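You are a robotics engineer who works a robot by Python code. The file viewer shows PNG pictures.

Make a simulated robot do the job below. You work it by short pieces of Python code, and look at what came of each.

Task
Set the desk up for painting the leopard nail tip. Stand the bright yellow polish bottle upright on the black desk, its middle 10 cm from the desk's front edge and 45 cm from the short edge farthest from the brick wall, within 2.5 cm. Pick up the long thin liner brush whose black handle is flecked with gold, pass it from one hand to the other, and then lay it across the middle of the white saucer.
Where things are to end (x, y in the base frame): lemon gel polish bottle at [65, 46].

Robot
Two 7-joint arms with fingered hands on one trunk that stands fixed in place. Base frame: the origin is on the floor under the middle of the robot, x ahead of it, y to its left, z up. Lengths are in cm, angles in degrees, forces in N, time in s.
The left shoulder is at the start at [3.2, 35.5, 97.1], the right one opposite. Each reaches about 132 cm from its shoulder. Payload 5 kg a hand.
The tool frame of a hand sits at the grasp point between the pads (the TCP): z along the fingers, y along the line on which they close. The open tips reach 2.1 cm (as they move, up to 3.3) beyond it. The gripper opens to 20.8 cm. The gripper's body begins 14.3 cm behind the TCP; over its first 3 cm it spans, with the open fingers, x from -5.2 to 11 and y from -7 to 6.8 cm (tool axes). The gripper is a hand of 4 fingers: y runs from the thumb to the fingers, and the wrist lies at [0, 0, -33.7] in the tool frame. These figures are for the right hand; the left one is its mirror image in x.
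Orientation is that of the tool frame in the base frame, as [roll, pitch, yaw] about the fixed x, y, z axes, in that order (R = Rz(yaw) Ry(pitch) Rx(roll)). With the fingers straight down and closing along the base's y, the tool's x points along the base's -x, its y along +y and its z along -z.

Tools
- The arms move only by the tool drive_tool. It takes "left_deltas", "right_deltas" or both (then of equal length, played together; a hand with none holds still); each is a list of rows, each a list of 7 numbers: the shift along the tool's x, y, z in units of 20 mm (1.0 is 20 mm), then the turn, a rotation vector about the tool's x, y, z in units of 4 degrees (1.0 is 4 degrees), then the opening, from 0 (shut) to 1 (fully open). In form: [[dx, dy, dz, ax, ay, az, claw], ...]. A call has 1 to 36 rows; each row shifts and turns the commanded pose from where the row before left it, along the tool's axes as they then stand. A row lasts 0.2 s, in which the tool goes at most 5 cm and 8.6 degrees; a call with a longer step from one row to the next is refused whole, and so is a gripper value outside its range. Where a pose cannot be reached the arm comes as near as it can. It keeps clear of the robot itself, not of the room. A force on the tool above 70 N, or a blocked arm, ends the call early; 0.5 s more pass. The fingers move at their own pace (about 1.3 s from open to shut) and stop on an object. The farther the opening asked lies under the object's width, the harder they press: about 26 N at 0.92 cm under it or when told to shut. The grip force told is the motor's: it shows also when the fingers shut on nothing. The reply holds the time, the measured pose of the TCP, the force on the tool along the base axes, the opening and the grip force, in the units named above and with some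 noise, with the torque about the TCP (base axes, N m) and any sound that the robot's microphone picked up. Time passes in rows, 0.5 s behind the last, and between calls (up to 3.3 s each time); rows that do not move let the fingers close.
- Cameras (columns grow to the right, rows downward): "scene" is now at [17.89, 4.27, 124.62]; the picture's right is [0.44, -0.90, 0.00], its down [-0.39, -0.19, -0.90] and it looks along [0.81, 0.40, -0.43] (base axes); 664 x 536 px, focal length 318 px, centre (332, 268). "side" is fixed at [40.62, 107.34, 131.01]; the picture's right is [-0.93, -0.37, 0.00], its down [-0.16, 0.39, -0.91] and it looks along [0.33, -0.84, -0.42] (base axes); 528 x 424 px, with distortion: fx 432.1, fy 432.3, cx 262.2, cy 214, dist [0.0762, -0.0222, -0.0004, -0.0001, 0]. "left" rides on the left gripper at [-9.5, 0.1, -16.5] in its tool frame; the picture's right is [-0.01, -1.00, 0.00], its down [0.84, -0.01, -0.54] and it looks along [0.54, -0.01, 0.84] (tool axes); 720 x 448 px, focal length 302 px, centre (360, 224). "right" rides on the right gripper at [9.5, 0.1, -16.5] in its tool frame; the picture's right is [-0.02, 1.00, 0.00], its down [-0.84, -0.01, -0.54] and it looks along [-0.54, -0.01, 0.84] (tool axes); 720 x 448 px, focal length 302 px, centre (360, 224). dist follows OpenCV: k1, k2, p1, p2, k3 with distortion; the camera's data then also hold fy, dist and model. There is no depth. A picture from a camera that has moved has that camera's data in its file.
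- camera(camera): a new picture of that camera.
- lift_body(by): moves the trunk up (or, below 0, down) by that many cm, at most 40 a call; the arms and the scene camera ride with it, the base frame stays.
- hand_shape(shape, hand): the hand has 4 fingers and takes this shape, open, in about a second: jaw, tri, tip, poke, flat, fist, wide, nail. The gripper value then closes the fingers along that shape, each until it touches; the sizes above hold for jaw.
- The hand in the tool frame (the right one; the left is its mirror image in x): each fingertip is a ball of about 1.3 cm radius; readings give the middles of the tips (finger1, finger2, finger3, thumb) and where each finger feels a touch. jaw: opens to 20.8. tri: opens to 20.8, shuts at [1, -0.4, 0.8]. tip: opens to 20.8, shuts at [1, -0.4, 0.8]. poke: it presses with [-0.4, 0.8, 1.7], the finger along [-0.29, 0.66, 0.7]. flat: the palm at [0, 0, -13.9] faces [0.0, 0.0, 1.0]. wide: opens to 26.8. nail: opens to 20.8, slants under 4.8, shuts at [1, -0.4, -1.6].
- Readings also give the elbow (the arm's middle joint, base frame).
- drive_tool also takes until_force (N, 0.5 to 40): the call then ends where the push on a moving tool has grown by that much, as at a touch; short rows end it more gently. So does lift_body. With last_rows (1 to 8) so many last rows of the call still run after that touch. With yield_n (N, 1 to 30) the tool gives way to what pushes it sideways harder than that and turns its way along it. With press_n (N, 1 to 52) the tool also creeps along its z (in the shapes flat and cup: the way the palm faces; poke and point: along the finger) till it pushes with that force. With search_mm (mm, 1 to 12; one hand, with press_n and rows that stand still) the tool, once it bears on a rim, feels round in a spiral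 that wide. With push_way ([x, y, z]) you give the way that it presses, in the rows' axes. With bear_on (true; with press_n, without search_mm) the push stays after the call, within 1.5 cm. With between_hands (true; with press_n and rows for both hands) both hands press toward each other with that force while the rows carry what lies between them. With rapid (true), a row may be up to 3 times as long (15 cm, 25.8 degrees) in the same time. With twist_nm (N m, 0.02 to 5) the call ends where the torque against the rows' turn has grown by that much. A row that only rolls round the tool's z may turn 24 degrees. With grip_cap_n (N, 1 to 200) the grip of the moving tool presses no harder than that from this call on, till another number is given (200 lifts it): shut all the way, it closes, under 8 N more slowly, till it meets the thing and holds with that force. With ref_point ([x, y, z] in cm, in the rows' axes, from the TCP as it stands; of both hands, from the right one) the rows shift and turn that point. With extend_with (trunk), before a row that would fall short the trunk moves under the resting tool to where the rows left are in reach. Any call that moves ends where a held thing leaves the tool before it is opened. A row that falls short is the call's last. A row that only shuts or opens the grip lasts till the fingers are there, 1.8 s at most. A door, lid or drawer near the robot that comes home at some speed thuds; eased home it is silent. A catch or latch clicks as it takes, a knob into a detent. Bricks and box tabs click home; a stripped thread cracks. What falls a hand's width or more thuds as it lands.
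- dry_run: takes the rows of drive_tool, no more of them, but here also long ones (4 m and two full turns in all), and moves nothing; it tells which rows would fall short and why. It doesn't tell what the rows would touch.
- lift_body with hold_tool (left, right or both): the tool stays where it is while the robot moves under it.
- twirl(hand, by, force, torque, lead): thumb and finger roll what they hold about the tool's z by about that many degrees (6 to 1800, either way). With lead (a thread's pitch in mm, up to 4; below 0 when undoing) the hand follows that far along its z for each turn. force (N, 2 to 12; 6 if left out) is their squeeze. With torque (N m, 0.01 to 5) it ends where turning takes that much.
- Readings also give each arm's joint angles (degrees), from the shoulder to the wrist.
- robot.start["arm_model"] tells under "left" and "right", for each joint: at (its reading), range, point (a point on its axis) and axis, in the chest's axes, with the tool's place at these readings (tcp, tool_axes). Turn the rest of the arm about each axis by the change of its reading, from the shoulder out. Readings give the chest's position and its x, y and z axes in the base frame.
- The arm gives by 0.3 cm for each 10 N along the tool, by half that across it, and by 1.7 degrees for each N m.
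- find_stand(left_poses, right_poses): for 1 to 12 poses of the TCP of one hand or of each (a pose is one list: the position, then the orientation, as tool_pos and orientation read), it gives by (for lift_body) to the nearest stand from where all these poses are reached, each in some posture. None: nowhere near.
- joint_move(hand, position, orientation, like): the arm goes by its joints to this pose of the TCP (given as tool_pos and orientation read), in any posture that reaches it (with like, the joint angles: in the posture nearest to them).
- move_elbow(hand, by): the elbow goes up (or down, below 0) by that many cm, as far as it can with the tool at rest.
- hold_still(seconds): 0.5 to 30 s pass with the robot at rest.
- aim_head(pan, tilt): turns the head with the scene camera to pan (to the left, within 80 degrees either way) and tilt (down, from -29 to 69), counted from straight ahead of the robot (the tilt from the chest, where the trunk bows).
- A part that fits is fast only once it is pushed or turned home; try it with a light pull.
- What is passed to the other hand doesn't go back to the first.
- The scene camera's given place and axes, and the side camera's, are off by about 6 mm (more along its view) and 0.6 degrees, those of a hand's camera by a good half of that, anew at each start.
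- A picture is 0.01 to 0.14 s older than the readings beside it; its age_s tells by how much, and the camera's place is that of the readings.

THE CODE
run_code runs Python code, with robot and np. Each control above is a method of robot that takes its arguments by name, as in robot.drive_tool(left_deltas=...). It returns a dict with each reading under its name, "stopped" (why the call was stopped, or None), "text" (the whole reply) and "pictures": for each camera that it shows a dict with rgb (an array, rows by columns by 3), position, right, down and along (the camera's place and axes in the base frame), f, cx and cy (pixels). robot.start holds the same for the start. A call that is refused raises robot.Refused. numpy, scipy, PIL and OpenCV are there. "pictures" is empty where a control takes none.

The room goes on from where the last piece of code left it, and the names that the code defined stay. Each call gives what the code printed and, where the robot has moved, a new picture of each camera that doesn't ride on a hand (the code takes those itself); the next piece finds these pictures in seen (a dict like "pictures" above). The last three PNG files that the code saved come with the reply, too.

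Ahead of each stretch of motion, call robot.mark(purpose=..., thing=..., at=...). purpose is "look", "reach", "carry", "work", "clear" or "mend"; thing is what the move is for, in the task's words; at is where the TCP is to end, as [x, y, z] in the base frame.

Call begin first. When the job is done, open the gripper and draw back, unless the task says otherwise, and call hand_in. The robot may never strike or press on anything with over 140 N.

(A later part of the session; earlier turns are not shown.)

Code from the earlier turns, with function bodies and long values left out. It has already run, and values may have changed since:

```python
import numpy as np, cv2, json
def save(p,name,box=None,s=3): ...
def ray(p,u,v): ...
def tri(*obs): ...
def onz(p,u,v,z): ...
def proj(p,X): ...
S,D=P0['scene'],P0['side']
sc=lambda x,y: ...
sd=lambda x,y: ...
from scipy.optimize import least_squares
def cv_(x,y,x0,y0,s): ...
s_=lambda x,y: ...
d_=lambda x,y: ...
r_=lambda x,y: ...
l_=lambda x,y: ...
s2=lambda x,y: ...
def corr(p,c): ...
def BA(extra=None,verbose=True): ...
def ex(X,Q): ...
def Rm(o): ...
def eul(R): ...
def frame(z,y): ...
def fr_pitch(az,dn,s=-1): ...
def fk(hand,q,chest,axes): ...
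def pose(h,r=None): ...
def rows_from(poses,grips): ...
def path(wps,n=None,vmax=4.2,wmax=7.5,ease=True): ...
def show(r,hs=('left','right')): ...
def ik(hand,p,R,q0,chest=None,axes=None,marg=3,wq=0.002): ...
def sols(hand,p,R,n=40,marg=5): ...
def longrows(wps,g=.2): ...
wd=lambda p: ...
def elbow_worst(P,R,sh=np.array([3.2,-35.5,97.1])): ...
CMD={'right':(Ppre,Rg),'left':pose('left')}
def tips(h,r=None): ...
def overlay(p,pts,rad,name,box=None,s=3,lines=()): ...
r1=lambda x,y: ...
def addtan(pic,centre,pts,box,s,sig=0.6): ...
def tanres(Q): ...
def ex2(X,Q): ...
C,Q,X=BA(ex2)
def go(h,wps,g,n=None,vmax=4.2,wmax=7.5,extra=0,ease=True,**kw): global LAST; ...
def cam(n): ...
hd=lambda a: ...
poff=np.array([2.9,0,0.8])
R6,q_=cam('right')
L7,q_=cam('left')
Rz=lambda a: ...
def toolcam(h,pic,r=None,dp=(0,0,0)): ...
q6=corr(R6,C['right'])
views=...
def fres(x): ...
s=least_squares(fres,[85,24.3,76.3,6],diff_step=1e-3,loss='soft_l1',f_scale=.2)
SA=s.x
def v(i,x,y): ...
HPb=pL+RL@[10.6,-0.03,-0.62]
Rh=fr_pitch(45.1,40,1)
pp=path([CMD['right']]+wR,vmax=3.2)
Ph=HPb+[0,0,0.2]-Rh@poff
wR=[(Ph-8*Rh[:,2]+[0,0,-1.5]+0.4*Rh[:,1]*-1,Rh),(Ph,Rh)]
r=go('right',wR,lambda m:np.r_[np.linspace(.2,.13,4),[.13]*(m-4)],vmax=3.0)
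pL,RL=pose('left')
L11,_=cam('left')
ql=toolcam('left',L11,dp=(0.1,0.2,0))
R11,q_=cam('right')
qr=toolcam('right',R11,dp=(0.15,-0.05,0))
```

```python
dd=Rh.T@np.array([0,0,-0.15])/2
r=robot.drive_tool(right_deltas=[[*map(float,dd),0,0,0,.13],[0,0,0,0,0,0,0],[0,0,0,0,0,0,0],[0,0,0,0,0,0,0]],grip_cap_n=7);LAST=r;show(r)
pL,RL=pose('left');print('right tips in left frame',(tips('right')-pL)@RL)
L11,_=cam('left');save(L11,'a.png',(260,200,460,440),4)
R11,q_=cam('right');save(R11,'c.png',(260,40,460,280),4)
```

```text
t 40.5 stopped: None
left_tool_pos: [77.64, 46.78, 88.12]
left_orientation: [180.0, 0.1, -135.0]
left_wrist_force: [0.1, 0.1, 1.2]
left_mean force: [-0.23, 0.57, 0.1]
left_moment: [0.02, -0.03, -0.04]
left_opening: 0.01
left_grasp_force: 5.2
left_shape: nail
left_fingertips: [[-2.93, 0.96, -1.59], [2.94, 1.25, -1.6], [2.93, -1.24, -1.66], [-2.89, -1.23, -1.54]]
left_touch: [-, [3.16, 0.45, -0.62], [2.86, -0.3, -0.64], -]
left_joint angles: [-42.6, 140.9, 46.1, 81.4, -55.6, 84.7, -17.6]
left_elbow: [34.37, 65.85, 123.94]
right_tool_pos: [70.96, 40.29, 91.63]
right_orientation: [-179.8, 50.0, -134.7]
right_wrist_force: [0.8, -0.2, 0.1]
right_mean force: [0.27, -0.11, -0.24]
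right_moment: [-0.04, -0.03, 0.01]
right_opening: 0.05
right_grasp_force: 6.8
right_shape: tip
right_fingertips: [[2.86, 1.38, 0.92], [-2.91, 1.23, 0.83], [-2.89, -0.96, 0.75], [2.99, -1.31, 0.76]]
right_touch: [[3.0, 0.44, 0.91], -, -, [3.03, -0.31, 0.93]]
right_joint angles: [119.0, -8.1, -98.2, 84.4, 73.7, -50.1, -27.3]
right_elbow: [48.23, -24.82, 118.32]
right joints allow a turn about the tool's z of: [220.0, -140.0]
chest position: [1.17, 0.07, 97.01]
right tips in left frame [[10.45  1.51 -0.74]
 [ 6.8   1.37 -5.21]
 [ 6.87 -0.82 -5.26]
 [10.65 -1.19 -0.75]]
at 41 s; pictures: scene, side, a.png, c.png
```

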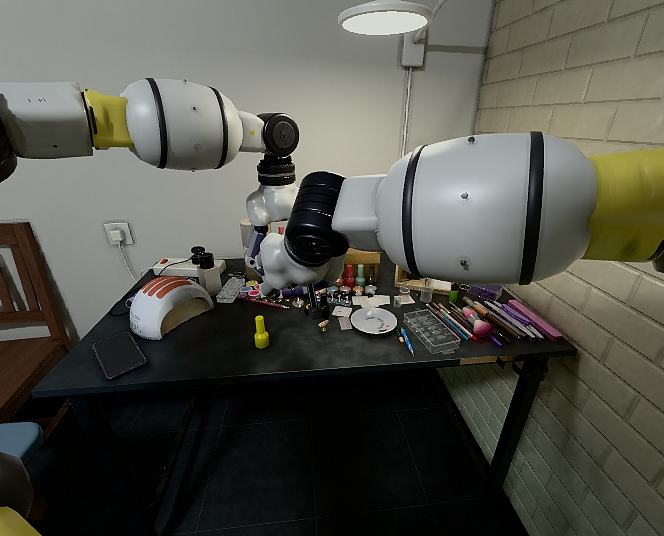

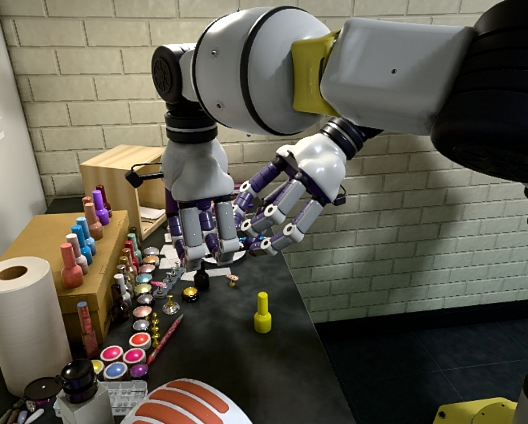

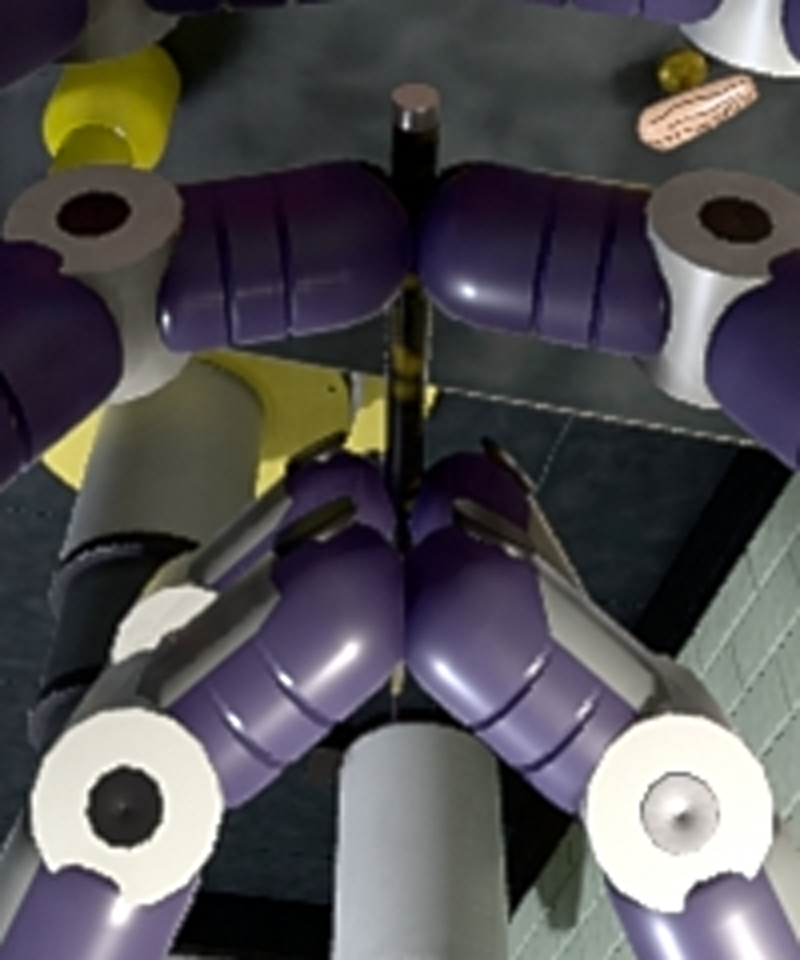

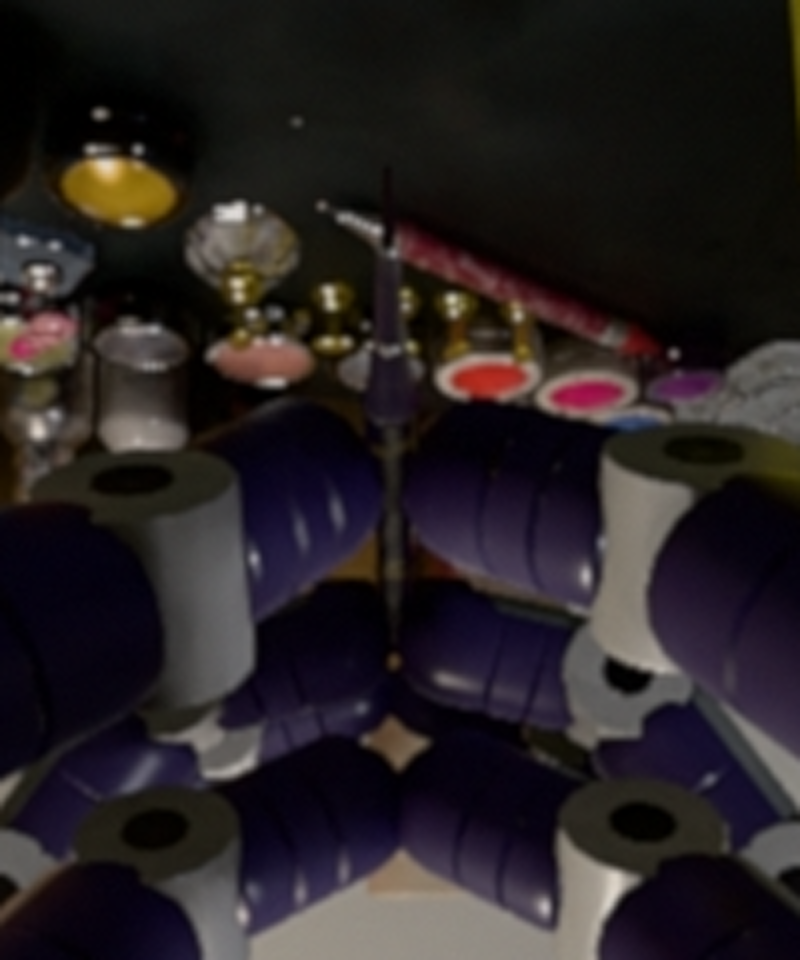

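```python
CMD['left']=pose('left');pL,RL=CMD['left']
LE=(np.array([68,62,106.]),Rz(-20)@RL)
w=[(pL+RL@[-2.0,0,-3.5],RL),(np.array([76,55,99.]),Rz(-6)@RL),LE]
pp=path([CMD['left']]+w,vmax=3.4)
m=len(pp)-1
gs=np.r_[[.13]*3,np.linspace(.2,1,m-3)]
rows=[[0,0,0,0,0,0,.13]]+rows_from(pp,gs)
for (p,R),g in zip(pp[1:],gs): print((RL.T@(p-pL)).round(1),round(g,2))
d=robot.dry_run(left_deltas=rows);print(d['text']);assert 'every row' in d['text']
robot.mark(purpose='clear',thing='liner brush',at=[float(v) for v in LE[0]])
r=robot.drive_tool(left_deltas=rows);LAST=r;show(r);CMD['left']=LE
D12,q_=cam('side');overlay(q_,tips('right'),1.27,'b.png',(190,190,320,290),9)
R12,q_=cam('right');save(R12,'c.png',(260,40,460,280),4)
```

```text
[-0.6 -0.2 -0.9] 0.13
[-1.8 -0.2 -3. ] 0.13
[-2.8  1.3 -5.6] 0.13
[-3.8  3.7 -8.1] 0.2
[ -4.5   6.3 -10.3] 0.33
[ -4.9   8.8 -12.4] 0.47
[ -4.9  11.5 -14.4] 0.6
[ -4.6  14.5 -16.2] 0.73
[ -4.2  16.6 -17.4] 0.87
[ -4.   17.6 -17.9] 1.0
every row is in reach
left fingertips at the last pose, as now bent (base frame): [[70.2, 64.0, 107.5], [64.8, 61.8, 107.5], [65.8, 59.6, 107.5], [71.1, 62.1, 107.5]]
t 44.0 stopped: None
left_tool_pos: [67.89, 61.92, 105.93]
left_orientation: [-179.6, 0.4, -154.7]
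left_wrist_force: [-0.3, 0.5, 0.3]
left_moment: [-0.02, 0.08, -0.01]
left_opening: 17.2
left_grasp_force: 0.2
left_shape: nail
left_fingertips: [[-2.95, 10.64, 0.85], [2.9, 10.66, 0.95], [2.9, -10.63, 0.9], [-2.92, -10.63, 0.91]]
left_joint angles: [-28.4, 130.7, 47.4, 76.3, -58.1, 104.2, -47.5]
left_elbow: [23.78, 72.4, 125.52]
right_tool_pos: [70.93, 40.29, 91.58]
right_orientation: [-179.8, 50.1, -134.8]
right_wrist_force: [-0.3, 0.2, -0.2]
right_moment: [-0.03, -0.01, 0.0]
right_opening: 0.05
right_grasp_force: 6.6
right_shape: tip
right_fingertips: [[2.86, 1.38, 0.92], [-2.91, 1.23, 0.83], [-2.89, -0.96, 0.75], [2.99, -1.31, 0.76]]
right_touch: [[2.95, 0.53, 0.9], -, -, [2.9, -0.32, 0.88]]
right_joint angles: [119.0, -8.0, -98.2, 84.6, 73.5, -49.9, -27.1]
right_elbow: [48.41, -24.68, 118.52]
left joints allow a turn about the tool's z of: [130.0, -230.0]
chest position: [1.18, 0.07, 96.98]
at 44 s; pictures: scene, side, b.png, c.png
```

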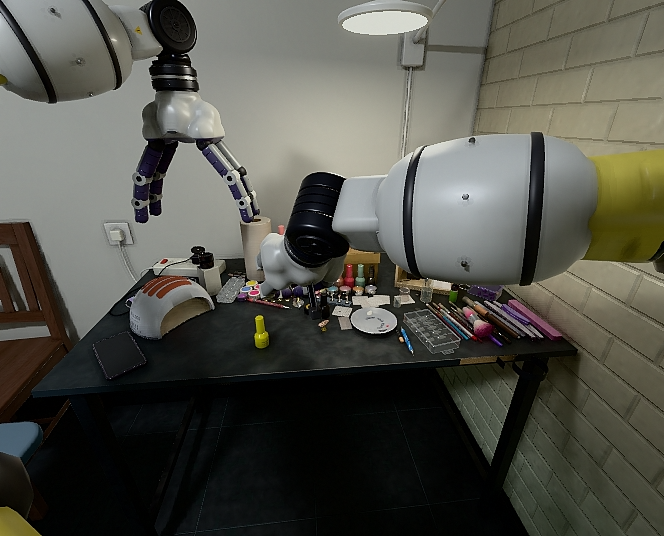

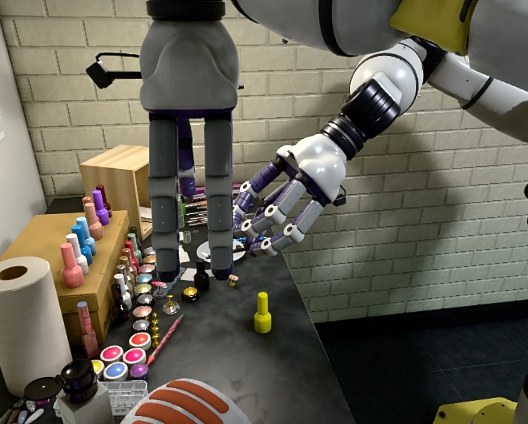

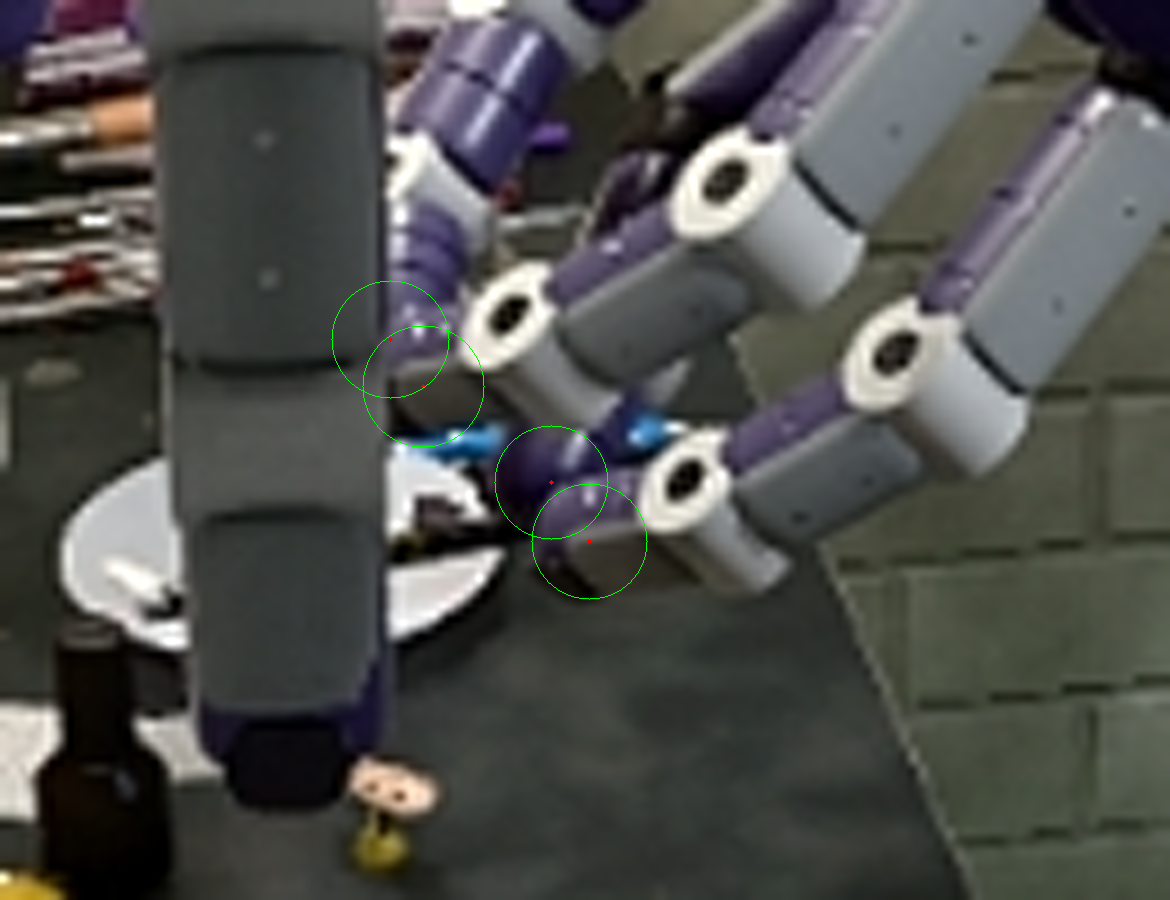

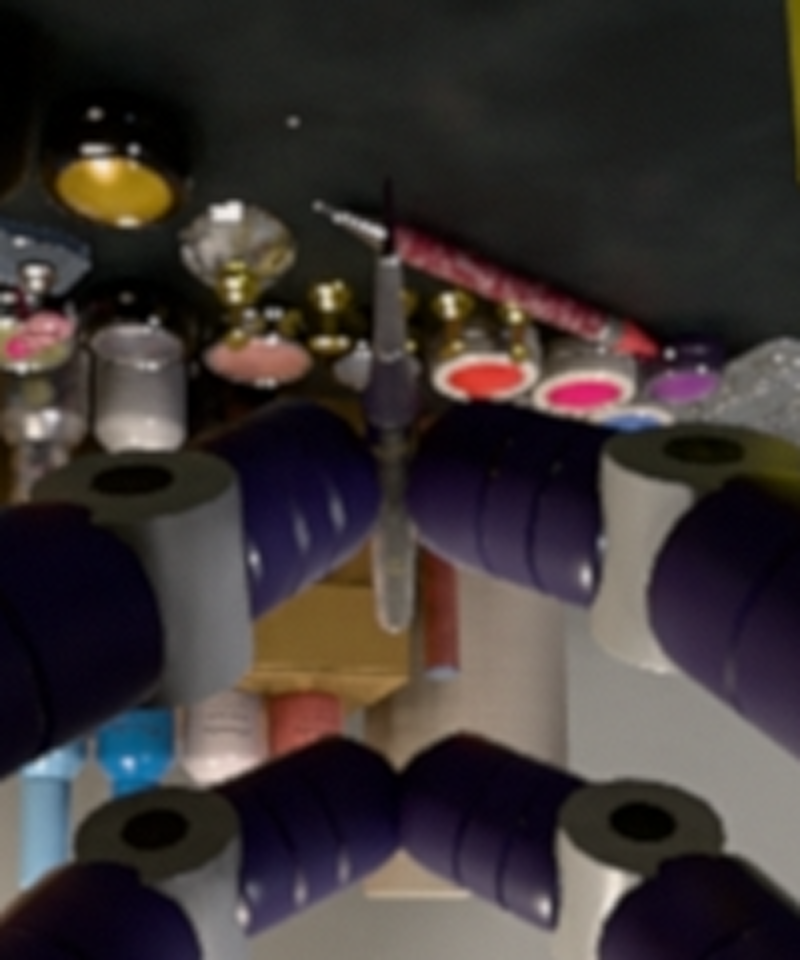

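```python
CMD['right']=pose('right')
boff=np.array([3.0,0.07,0.9])
HS=18
Rs=fr_pitch(HS,39.5,1)
Pb=np.array([SA[0],SA[1],76.55+0.38])-1.45*hd(HS)
Ps=Pb-Rs@boff
Rw=fr_pitch(26,39.5,1)
w=[(np.array([79.5,28,86.5])-Rw@boff,Rw),(Ps+[0,0,1.5],Rs)]
pp=path([CMD['right']]+w,vmax=2.4)
for p,R in pp:
    c=p+R@boff;f=R[:,2].copy();f[2]=0;f/=np.linalg.norm(f)
    print(c.round(1),(c+9.8*f).round(1),round(elbow_worst(p,R)[2],1))
d=robot.dry_run(right_deltas=rows_from(pp,[0]*40));print(d['text']);assert 'every row' in d['text']
robot.mark(purpose='carry',thing='liner brush',at=[float(v) for v in Ps])
r=go('right',w,0,vmax=2.4)
circ=[np.array([SA[0]+SA[3]*np.cos(a),SA[1]+SA[3]*np.sin(a),SA[2]]) for a in np.linspace(0,2*np.pi,41)]
CL=list(zip(circ[:-1],circ[1:]))
R13,_=cam('right');qr=toolcam('right',R13,dp=(0.05,0.35,0));overlay(qr,list(tips('right')),1.27,'a.png',(220,20,500,260),5,lines=CL)
S13,q_=cam('scene');overlay(q_,[],1.27,'b.png',(300,250,440,360),8,lines=CL)
D13,q_=cam('side');overlay(q_,[],1.27,'c.png',(170,200,290,290),8,lines=CL)
```

```text
[70.  39.5 88.7] [77.  46.4 88.7] 20.8
[70.5 38.8 88.7] [77.6 45.6 88.7] 20.4
[71.7 37.3 88.6] [78.9 43.9 88.6] 19.6
[73.2 35.3 88.5] [80.9 41.5 88.5] 18.6
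[74.7 33.4 88.2] [82.7 39.2 88.2] 17.8
[76.1 31.7 87.8] [84.4 37.1 87.8] 17.2
[77.5 30.2 87.4] [86.  35.1 87.4] 16.7
[78.7 28.8 86.9] [87.4 33.3 86.9] 16.3
[79.9 27.6 86.2] [88.8 31.8 86.2] 16.0
[81.  26.5 85. ] [90.  30.3 85. ] 15.6
[82.  25.5 83.1] [91.1 29.1 83.1] 15.3
[83.  24.6 80.9] [92.2 27.9 80.9] 15.0
[83.6 24.1 79.2] [92.9 27.2 79.2] 15.0
[83.8 23.9 78.4] [93.1 26.9 78.4] 15.0
every row is in reach
right fingertips at the last pose, as now bent (base frame): [[83.5, 25.3, 78.5], [87.1, 26.1, 83.0], [87.7, 24.1, 83.1], [84.3, 22.6, 78.6]]
t 47.5 stopped: None
right_tool_pos: [85.08, 24.17, 81.36]
right_orientation: [179.9, 50.6, -161.9]
right_wrist_force: [0.3, -0.4, 0.2]
right_moment: [-0.01, 0.02, 0.04]
right_opening: 0.05
right_grasp_force: 6.9
right_shape: tip
right_fingertips: [[2.86, 1.38, 0.92], [-2.91, 1.23, 0.83], [-2.89, -0.96, 0.75], [2.99, -1.31, 0.76]]
right_touch: [[3.0, 0.52, 0.85], -, -, [2.9, -0.35, 0.93]]
right_joint angles: [115.0, -4.1, -109.0, 85.1, 61.2, -58.9, -3.0]
right_elbow: [50.42, -28.45, 114.8]
right joints allow a turn about the tool's z of: [230.0, -120.0]
chest position: [1.27, -0.06, 97.02]
err [ 0.08 -0.05  0.04]
at 48 s; pictures: scene, side, a.png, b.png, c.png
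```

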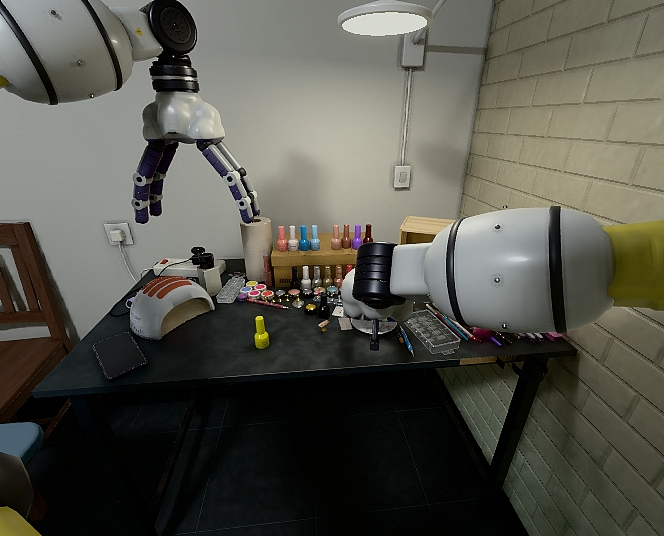

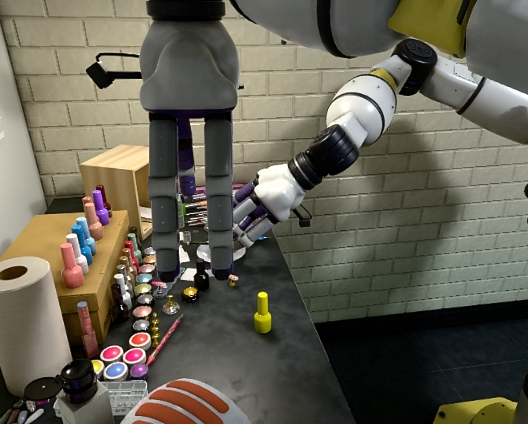

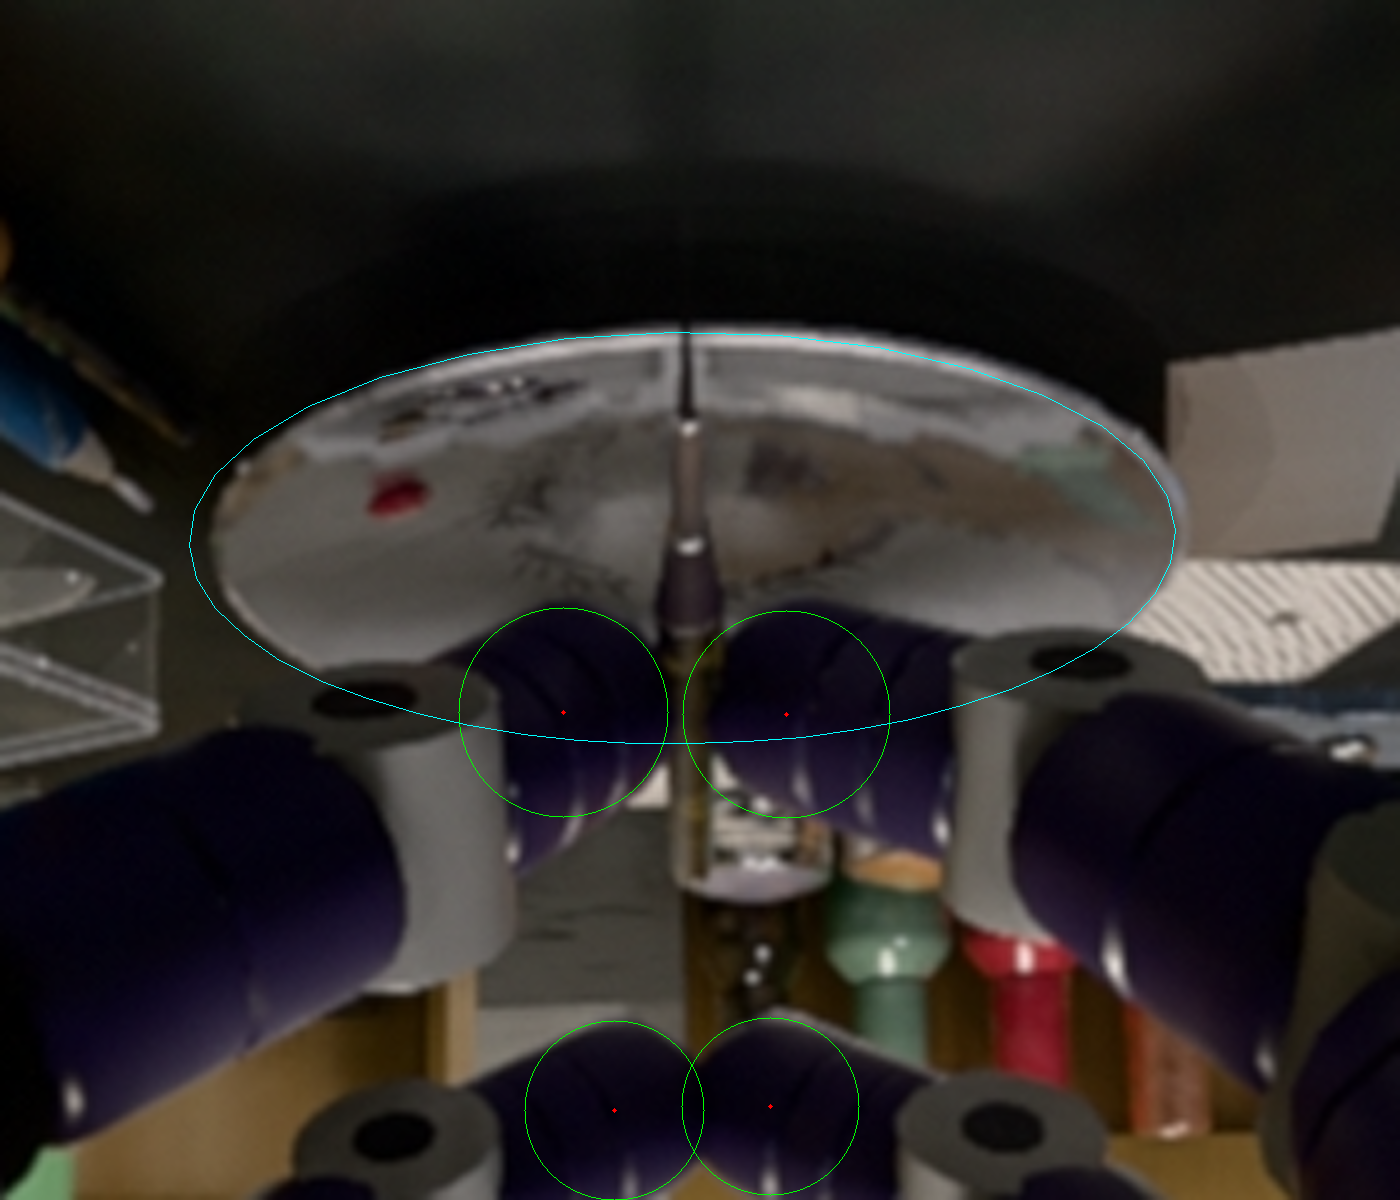

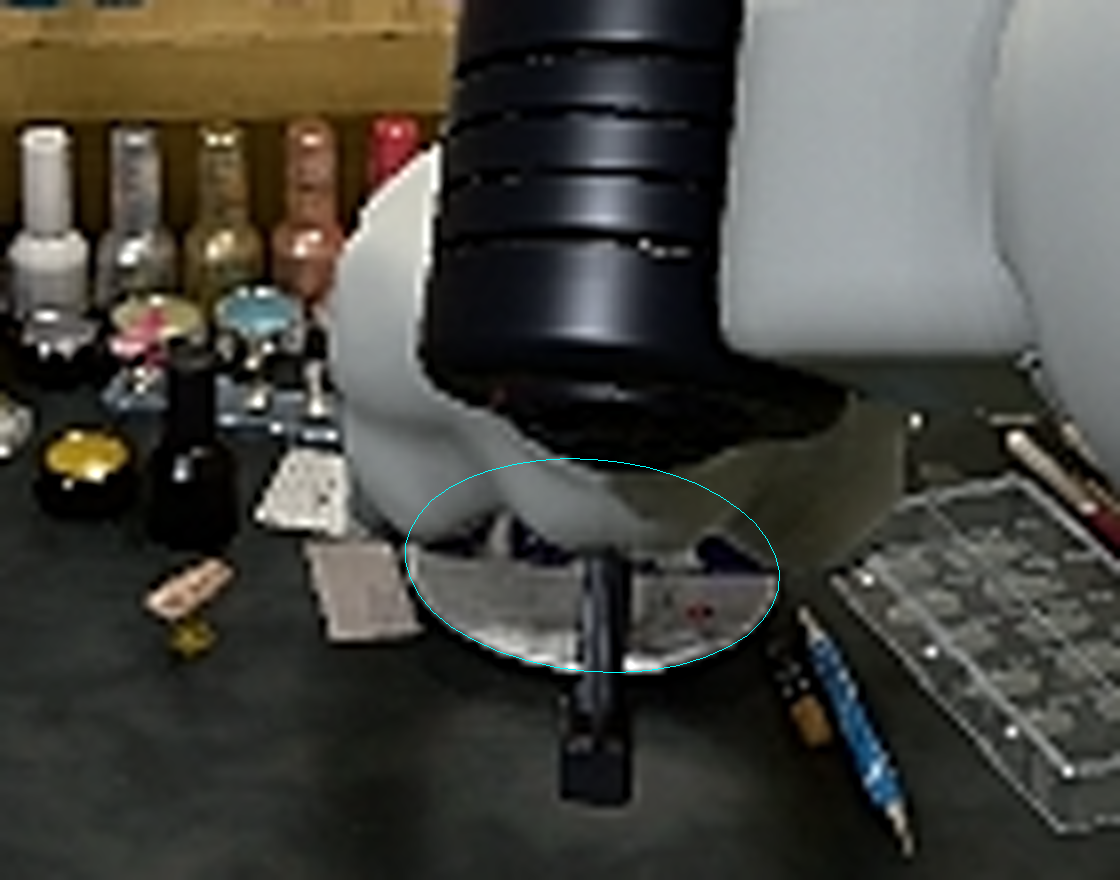

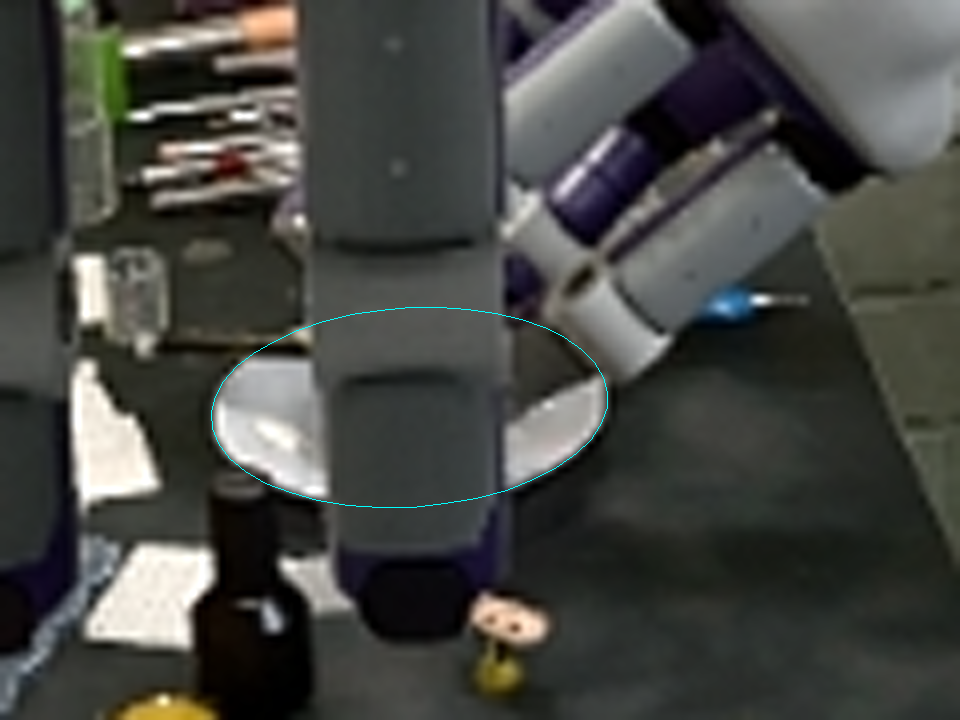

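```python
r=go('right',[(Ps+[0,0,-0.5]+0.15*Rs[:,1],Rs)],0,n=10,ease=False,until_force=1.5)
print(tips('right'),pose('right')[0]+pose('right')[1]@boff)
R14,_=cam('right');save(R14,'a.png',(220,20,500,260),5)
D14,q_=cam('side');overlay(q_,[],1.27,'c.png',(170,200,290,290),8,lines=CL)
```

```text
t 49.8 stopped: stopped in row 9 (right hand): the force on the tool changed by as much as was asked; the commanded pose now lies on the row's line, as far along as the tool got
right_tool_pos: [85.17, 24.28, 79.87]
right_orientation: [-179.9, 50.5, -161.9]
right_wrist_force: [-1.0, -0.6, 0.4]
right_moment: [-0.04, 0.01, -0.01]
right_opening: 0.06
right_grasp_force: 6.4
right_shape: tip
right_fingertips: [[2.86, 1.38, 0.92], [-2.91, 1.23, 0.83], [-2.89, -0.96, 0.75], [2.99, -1.31, 0.76]]
right_touch: [[2.98, 0.55, 0.91], -, -, [3.07, -0.3, 0.87]]
right_joint angles: [114.1, -4.3, -109.4, 85.3, 60.0, -58.9, -2.2]
right_elbow: [50.63, -28.12, 114.01]
right joints allow a turn about the tool's z of: [230.0, -120.0]
chest position: [1.27, -0.06, 97.01]
stopped in row 9 (right hand): the force on the tool changed by as much as was asked; the commanded pose now lies on the row's line, as far along as the tool got
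err [ 0.21 -0.08  0.55]
[[83.69 25.25 77.08]
 [87.16 26.22 81.59]
 [87.76 24.12 81.62]
 [84.33 22.62 77.08]] [84.   23.97 76.98]
at 50 s; pictures: scene, side, a.png, c.png
```

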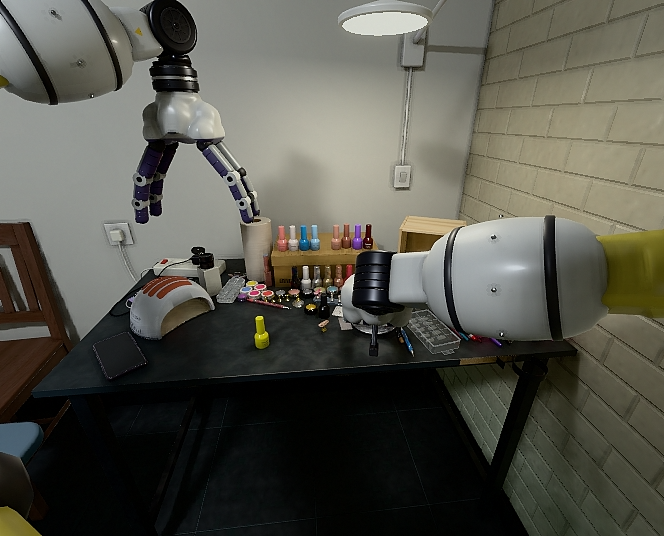

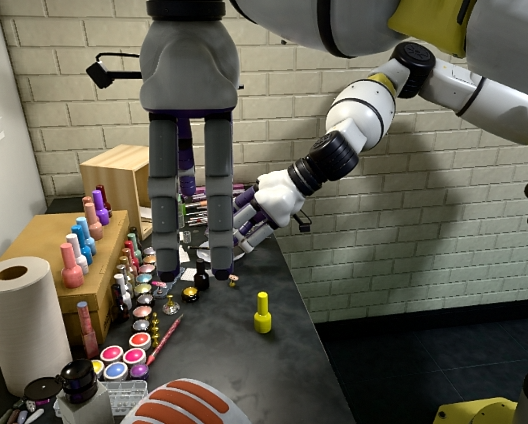

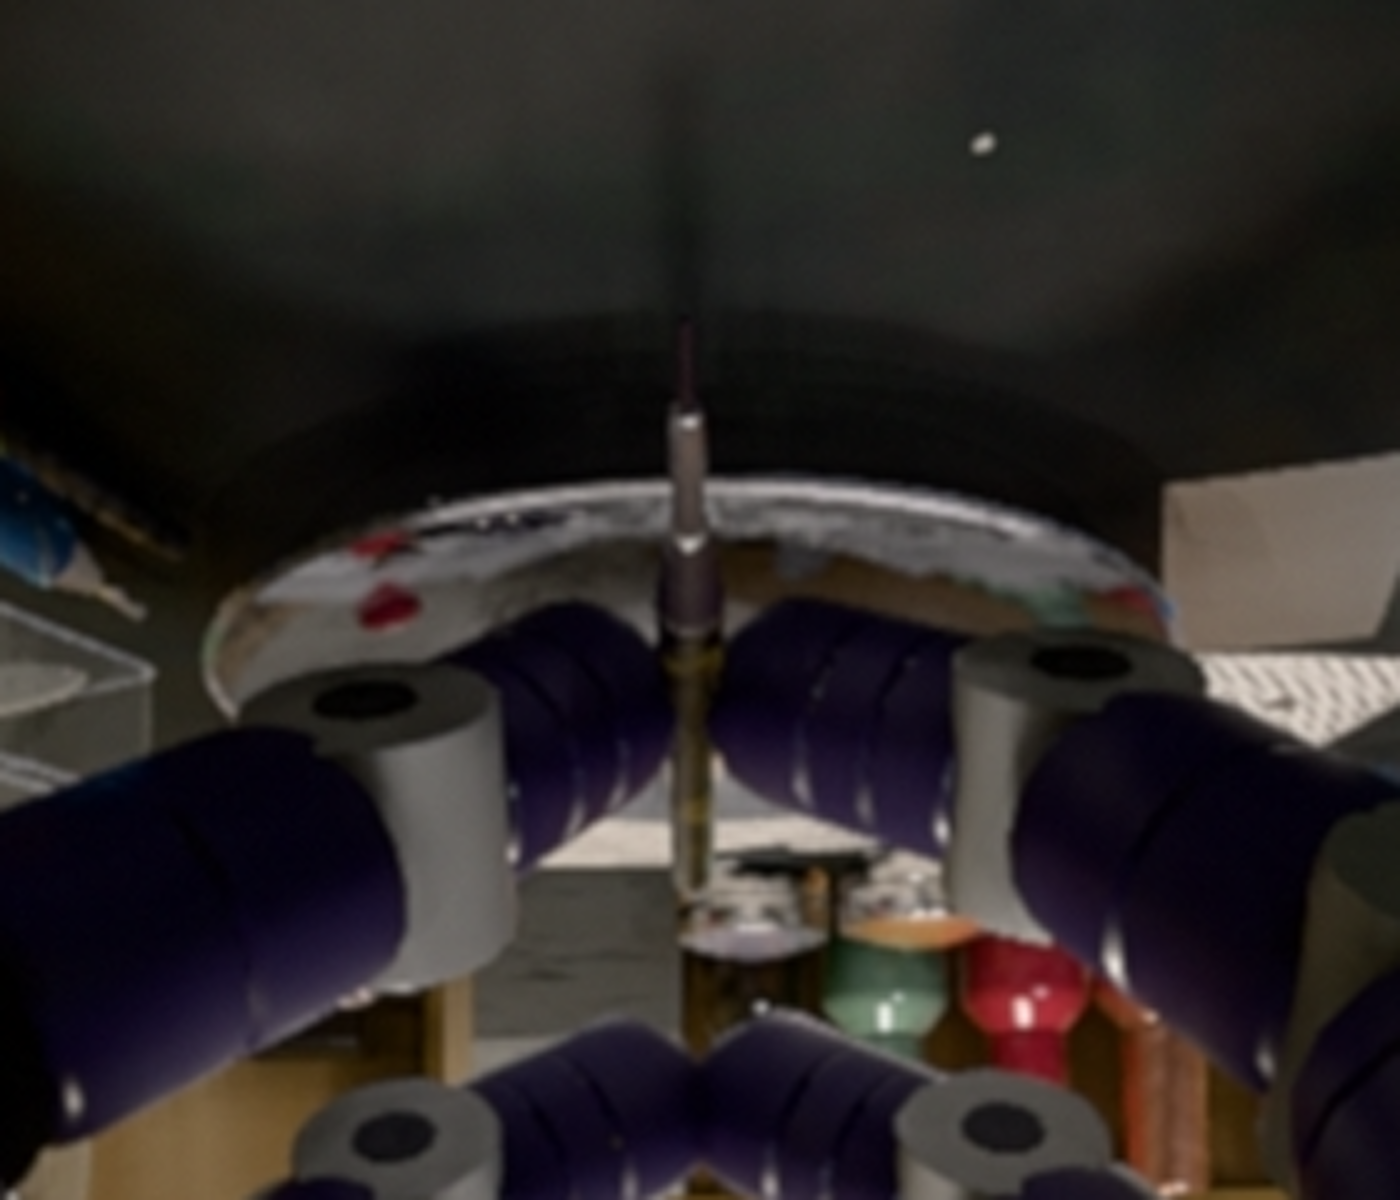

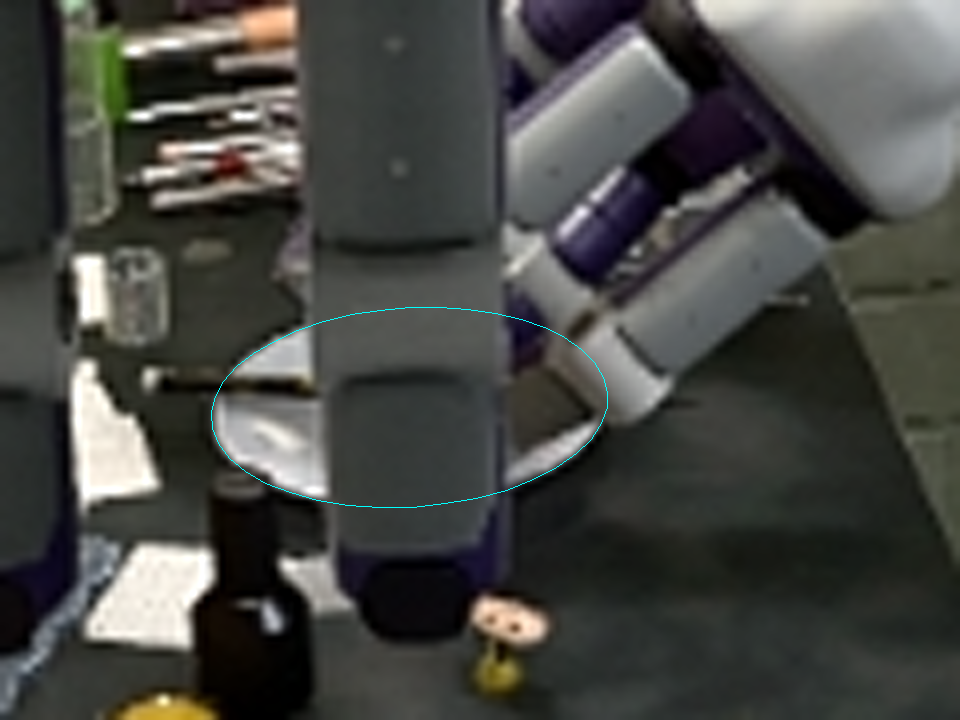

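```python
RE=(np.array([74,19,102.]),fr_pitch(14,42,1))
robot.mark(purpose='clear',thing='liner brush',at=[float(v) for v in RE[0]])
r=robot.drive_tool(right_deltas=[[0,0,0,0,0,0,.04],[0,0,0,0,0,0,.085]]);LAST=r;show(r,('right',))
R15,_=cam('right');save(R15,'a.png',(220,20,500,260),5)
D15,q_=cam('side');overlay(q_,[],1.27,'c.png',(170,200,290,290),8,lines=CL)
```

```text
t 51.2 stopped: None
right_tool_pos: [85.17, 24.29, 79.83]
right_orientation: [-179.9, 50.5, -161.8]
right_wrist_force: [-0.1, 0.0, 0.5]
right_mean force: [0.07, 0.08, 0.57]
right_moment: [0.02, -0.02, -0.03]
right_opening: 1.67
right_grasp_force: 0.1
right_shape: tip
right_fingertips: [[2.88, 2.19, 0.87], [-2.9, 2.11, 0.8], [-2.87, -2.16, 0.79], [2.9, -2.19, 0.92]]
right_joint angles: [114.1, -4.3, -109.4, 85.3, 60.0, -58.9, -2.1]
right_elbow: [50.63, -28.12, 114.01]
right joints allow a turn about the tool's z of: [230.0, -120.0]
chest position: [1.28, -0.06, 97.01]
at 51 s; pictures: scene, side, a.png, c.png
```

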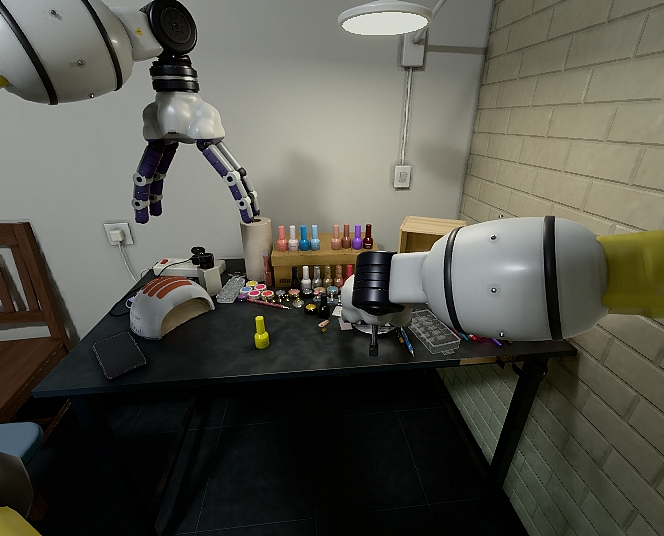

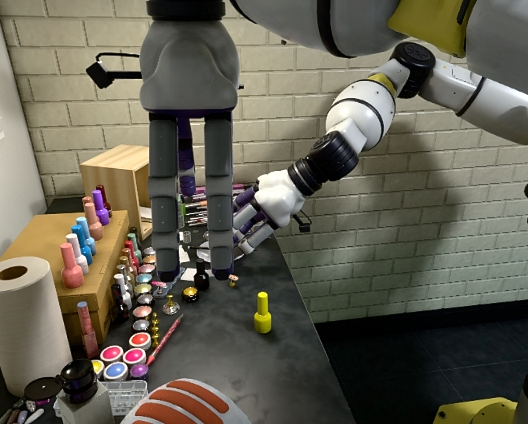

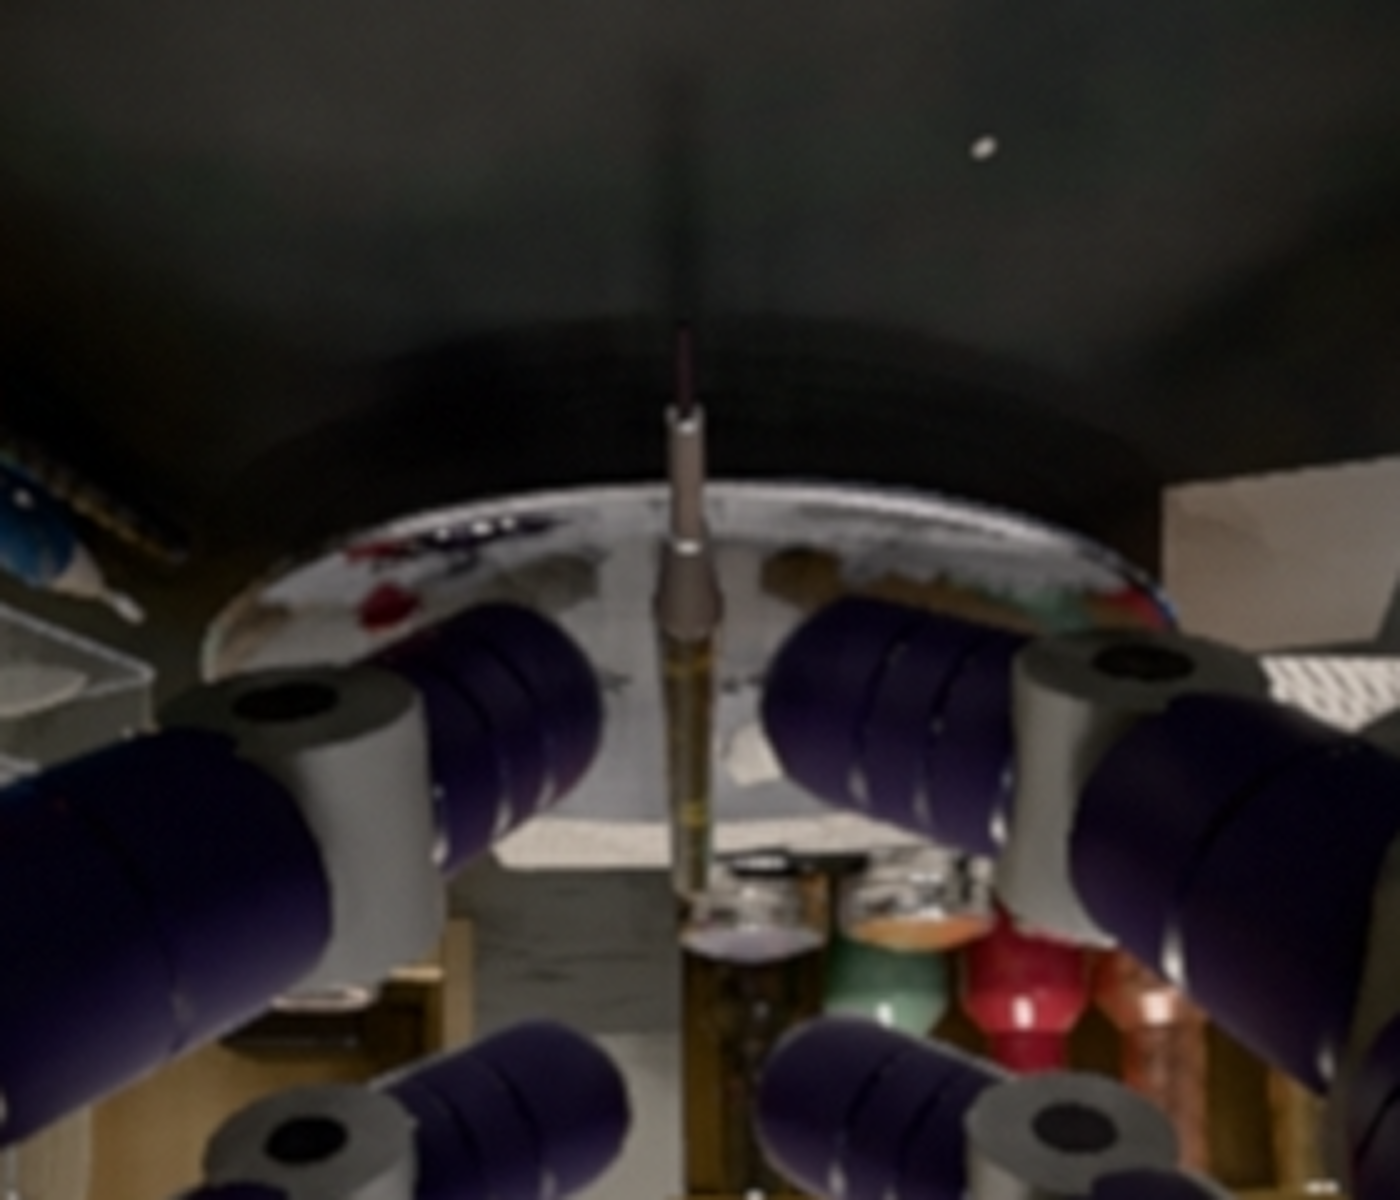

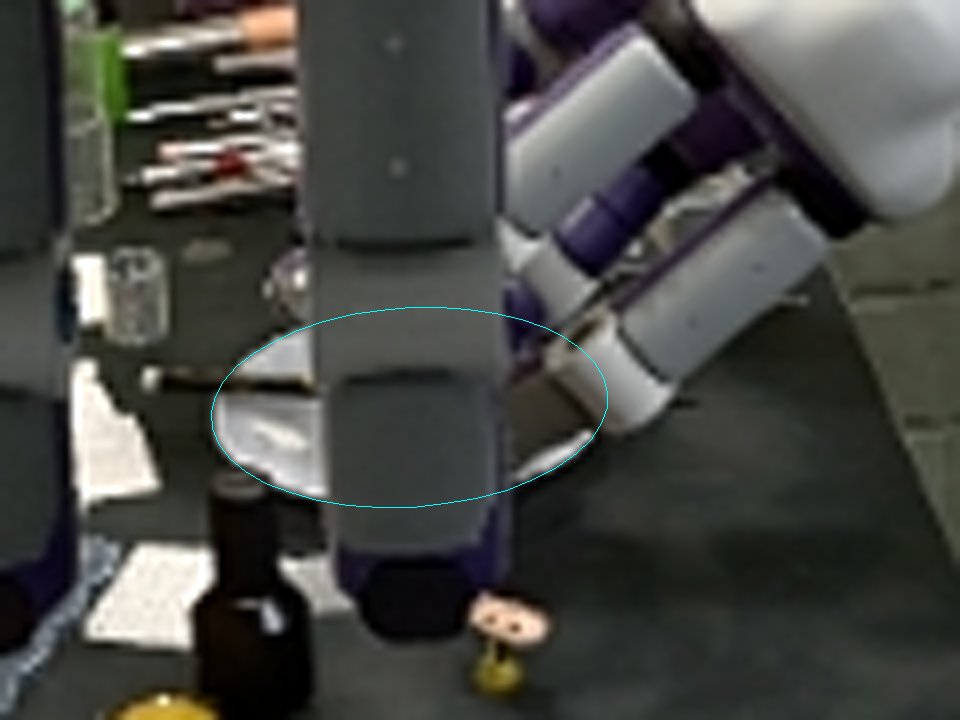

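```python
CMD['right']=pose('right');p0,R0_=CMD['right']
RE=(np.array([78,23,104.]),fr_pitch(14,42,1))
w=[(p0+[0,0,4.5]-0.5*hd(18),R0_),RE]
pp=path([CMD['right']]+w,vmax=3.4);m=len(pp)-1
gs=np.r_[[.085]*3,np.linspace(.2,1,m-3)]
for (p,R),g in zip(pp[1:],gs): print(p.round(1),round(g,2),round(elbow_worst(p,R)[2],1))
rows=rows_from(pp,gs)
d=robot.dry_run(right_deltas=rows);print(d['text']);assert 'every row' in d['text'] and min(elbow_worst(*w_)[2] for w_ in pp)>12
robot.mark(purpose='clear',thing='liner brush',at=[float(v) for v in RE[0]])
r=robot.drive_tool(right_deltas=rows);LAST=r;show(r)
R16,qr=cam('right');overlay(qr,[],1.27,'a.png',None,2,lines=CL)
S16,qs=cam('scene');overlay(qs,[],1.27,'b.png',(200,240,520,400),5)
D16,qd=cam('side');overlay(qd,[],1.27,'c.png',(120,180,340,360),5)
```

```text
[85.1 24.3 80.9] 0.08 15.0
[84.8 24.2 83.4] 0.08 15.0
[84.2 24.  87. ] 0.08 15.1
[83.4 23.9 90.5] 0.2 15.5
[82.4 23.7 93.9] 0.36 16.1
[81.2 23.5 97.3] 0.52 16.8
[ 79.7  23.2 100.7] 0.68 17.5
[ 78.5  23.1 103. ] 0.84 18.1
[ 78.  23. 104.] 1.0 18.3
every row is in reach
right fingertips at the last pose, as now bent (base frame): [[76.2, 24.8, 101.3], [79.9, 25.6, 105.7], [80.9, 21.5, 105.7], [77.3, 20.5, 101.3]]
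t 53.5 stopped: None
left_tool_pos: [67.86, 61.94, 105.93]
left_orientation: [-179.9, 0.1, -154.7]
left_wrist_force: [-0.3, -0.6, -0.9]
left_moment: [0.0, -0.04, -0.01]
left_opening: 20.82
left_grasp_force: 0.0
left_shape: nail
left_fingertips: [[-2.86, 11.72, 0.89], [2.87, 11.64, 0.85], [2.88, -11.74, 0.88], [-2.9, -11.72, 0.91]]
left_joint angles: [-29.1, 130.7, 48.2, 76.0, -58.4, 104.8, -47.4]
left_elbow: [23.83, 72.0, 125.5]
right_tool_pos: [77.86, 23.0, 104.0]
right_orientation: [179.8, 48.0, -166.0]
right_wrist_force: [-0.6, 0.1, 0.6]
right_moment: [-0.01, 0.01, 0.0]
right_opening: 15.16
right_grasp_force: 0.0
right_shape: tip
right_fingertips: [[2.91, 9.32, 0.91], [-2.88, 9.26, 1.06], [-2.82, -9.23, 0.89], [2.85, -9.31, 0.94]]
right_joint angles: [128.6, -2.6, -96.2, 82.9, 79.9, -72.5, -12.8]
right_elbow: [44.74, -29.59, 126.49]
right joints allow a turn about the tool's z of: [190.0, -160.0]
chest position: [1.29, -0.01, 96.95]
at 54 s; pictures: scene, side, a.png, b.png, c.png
```

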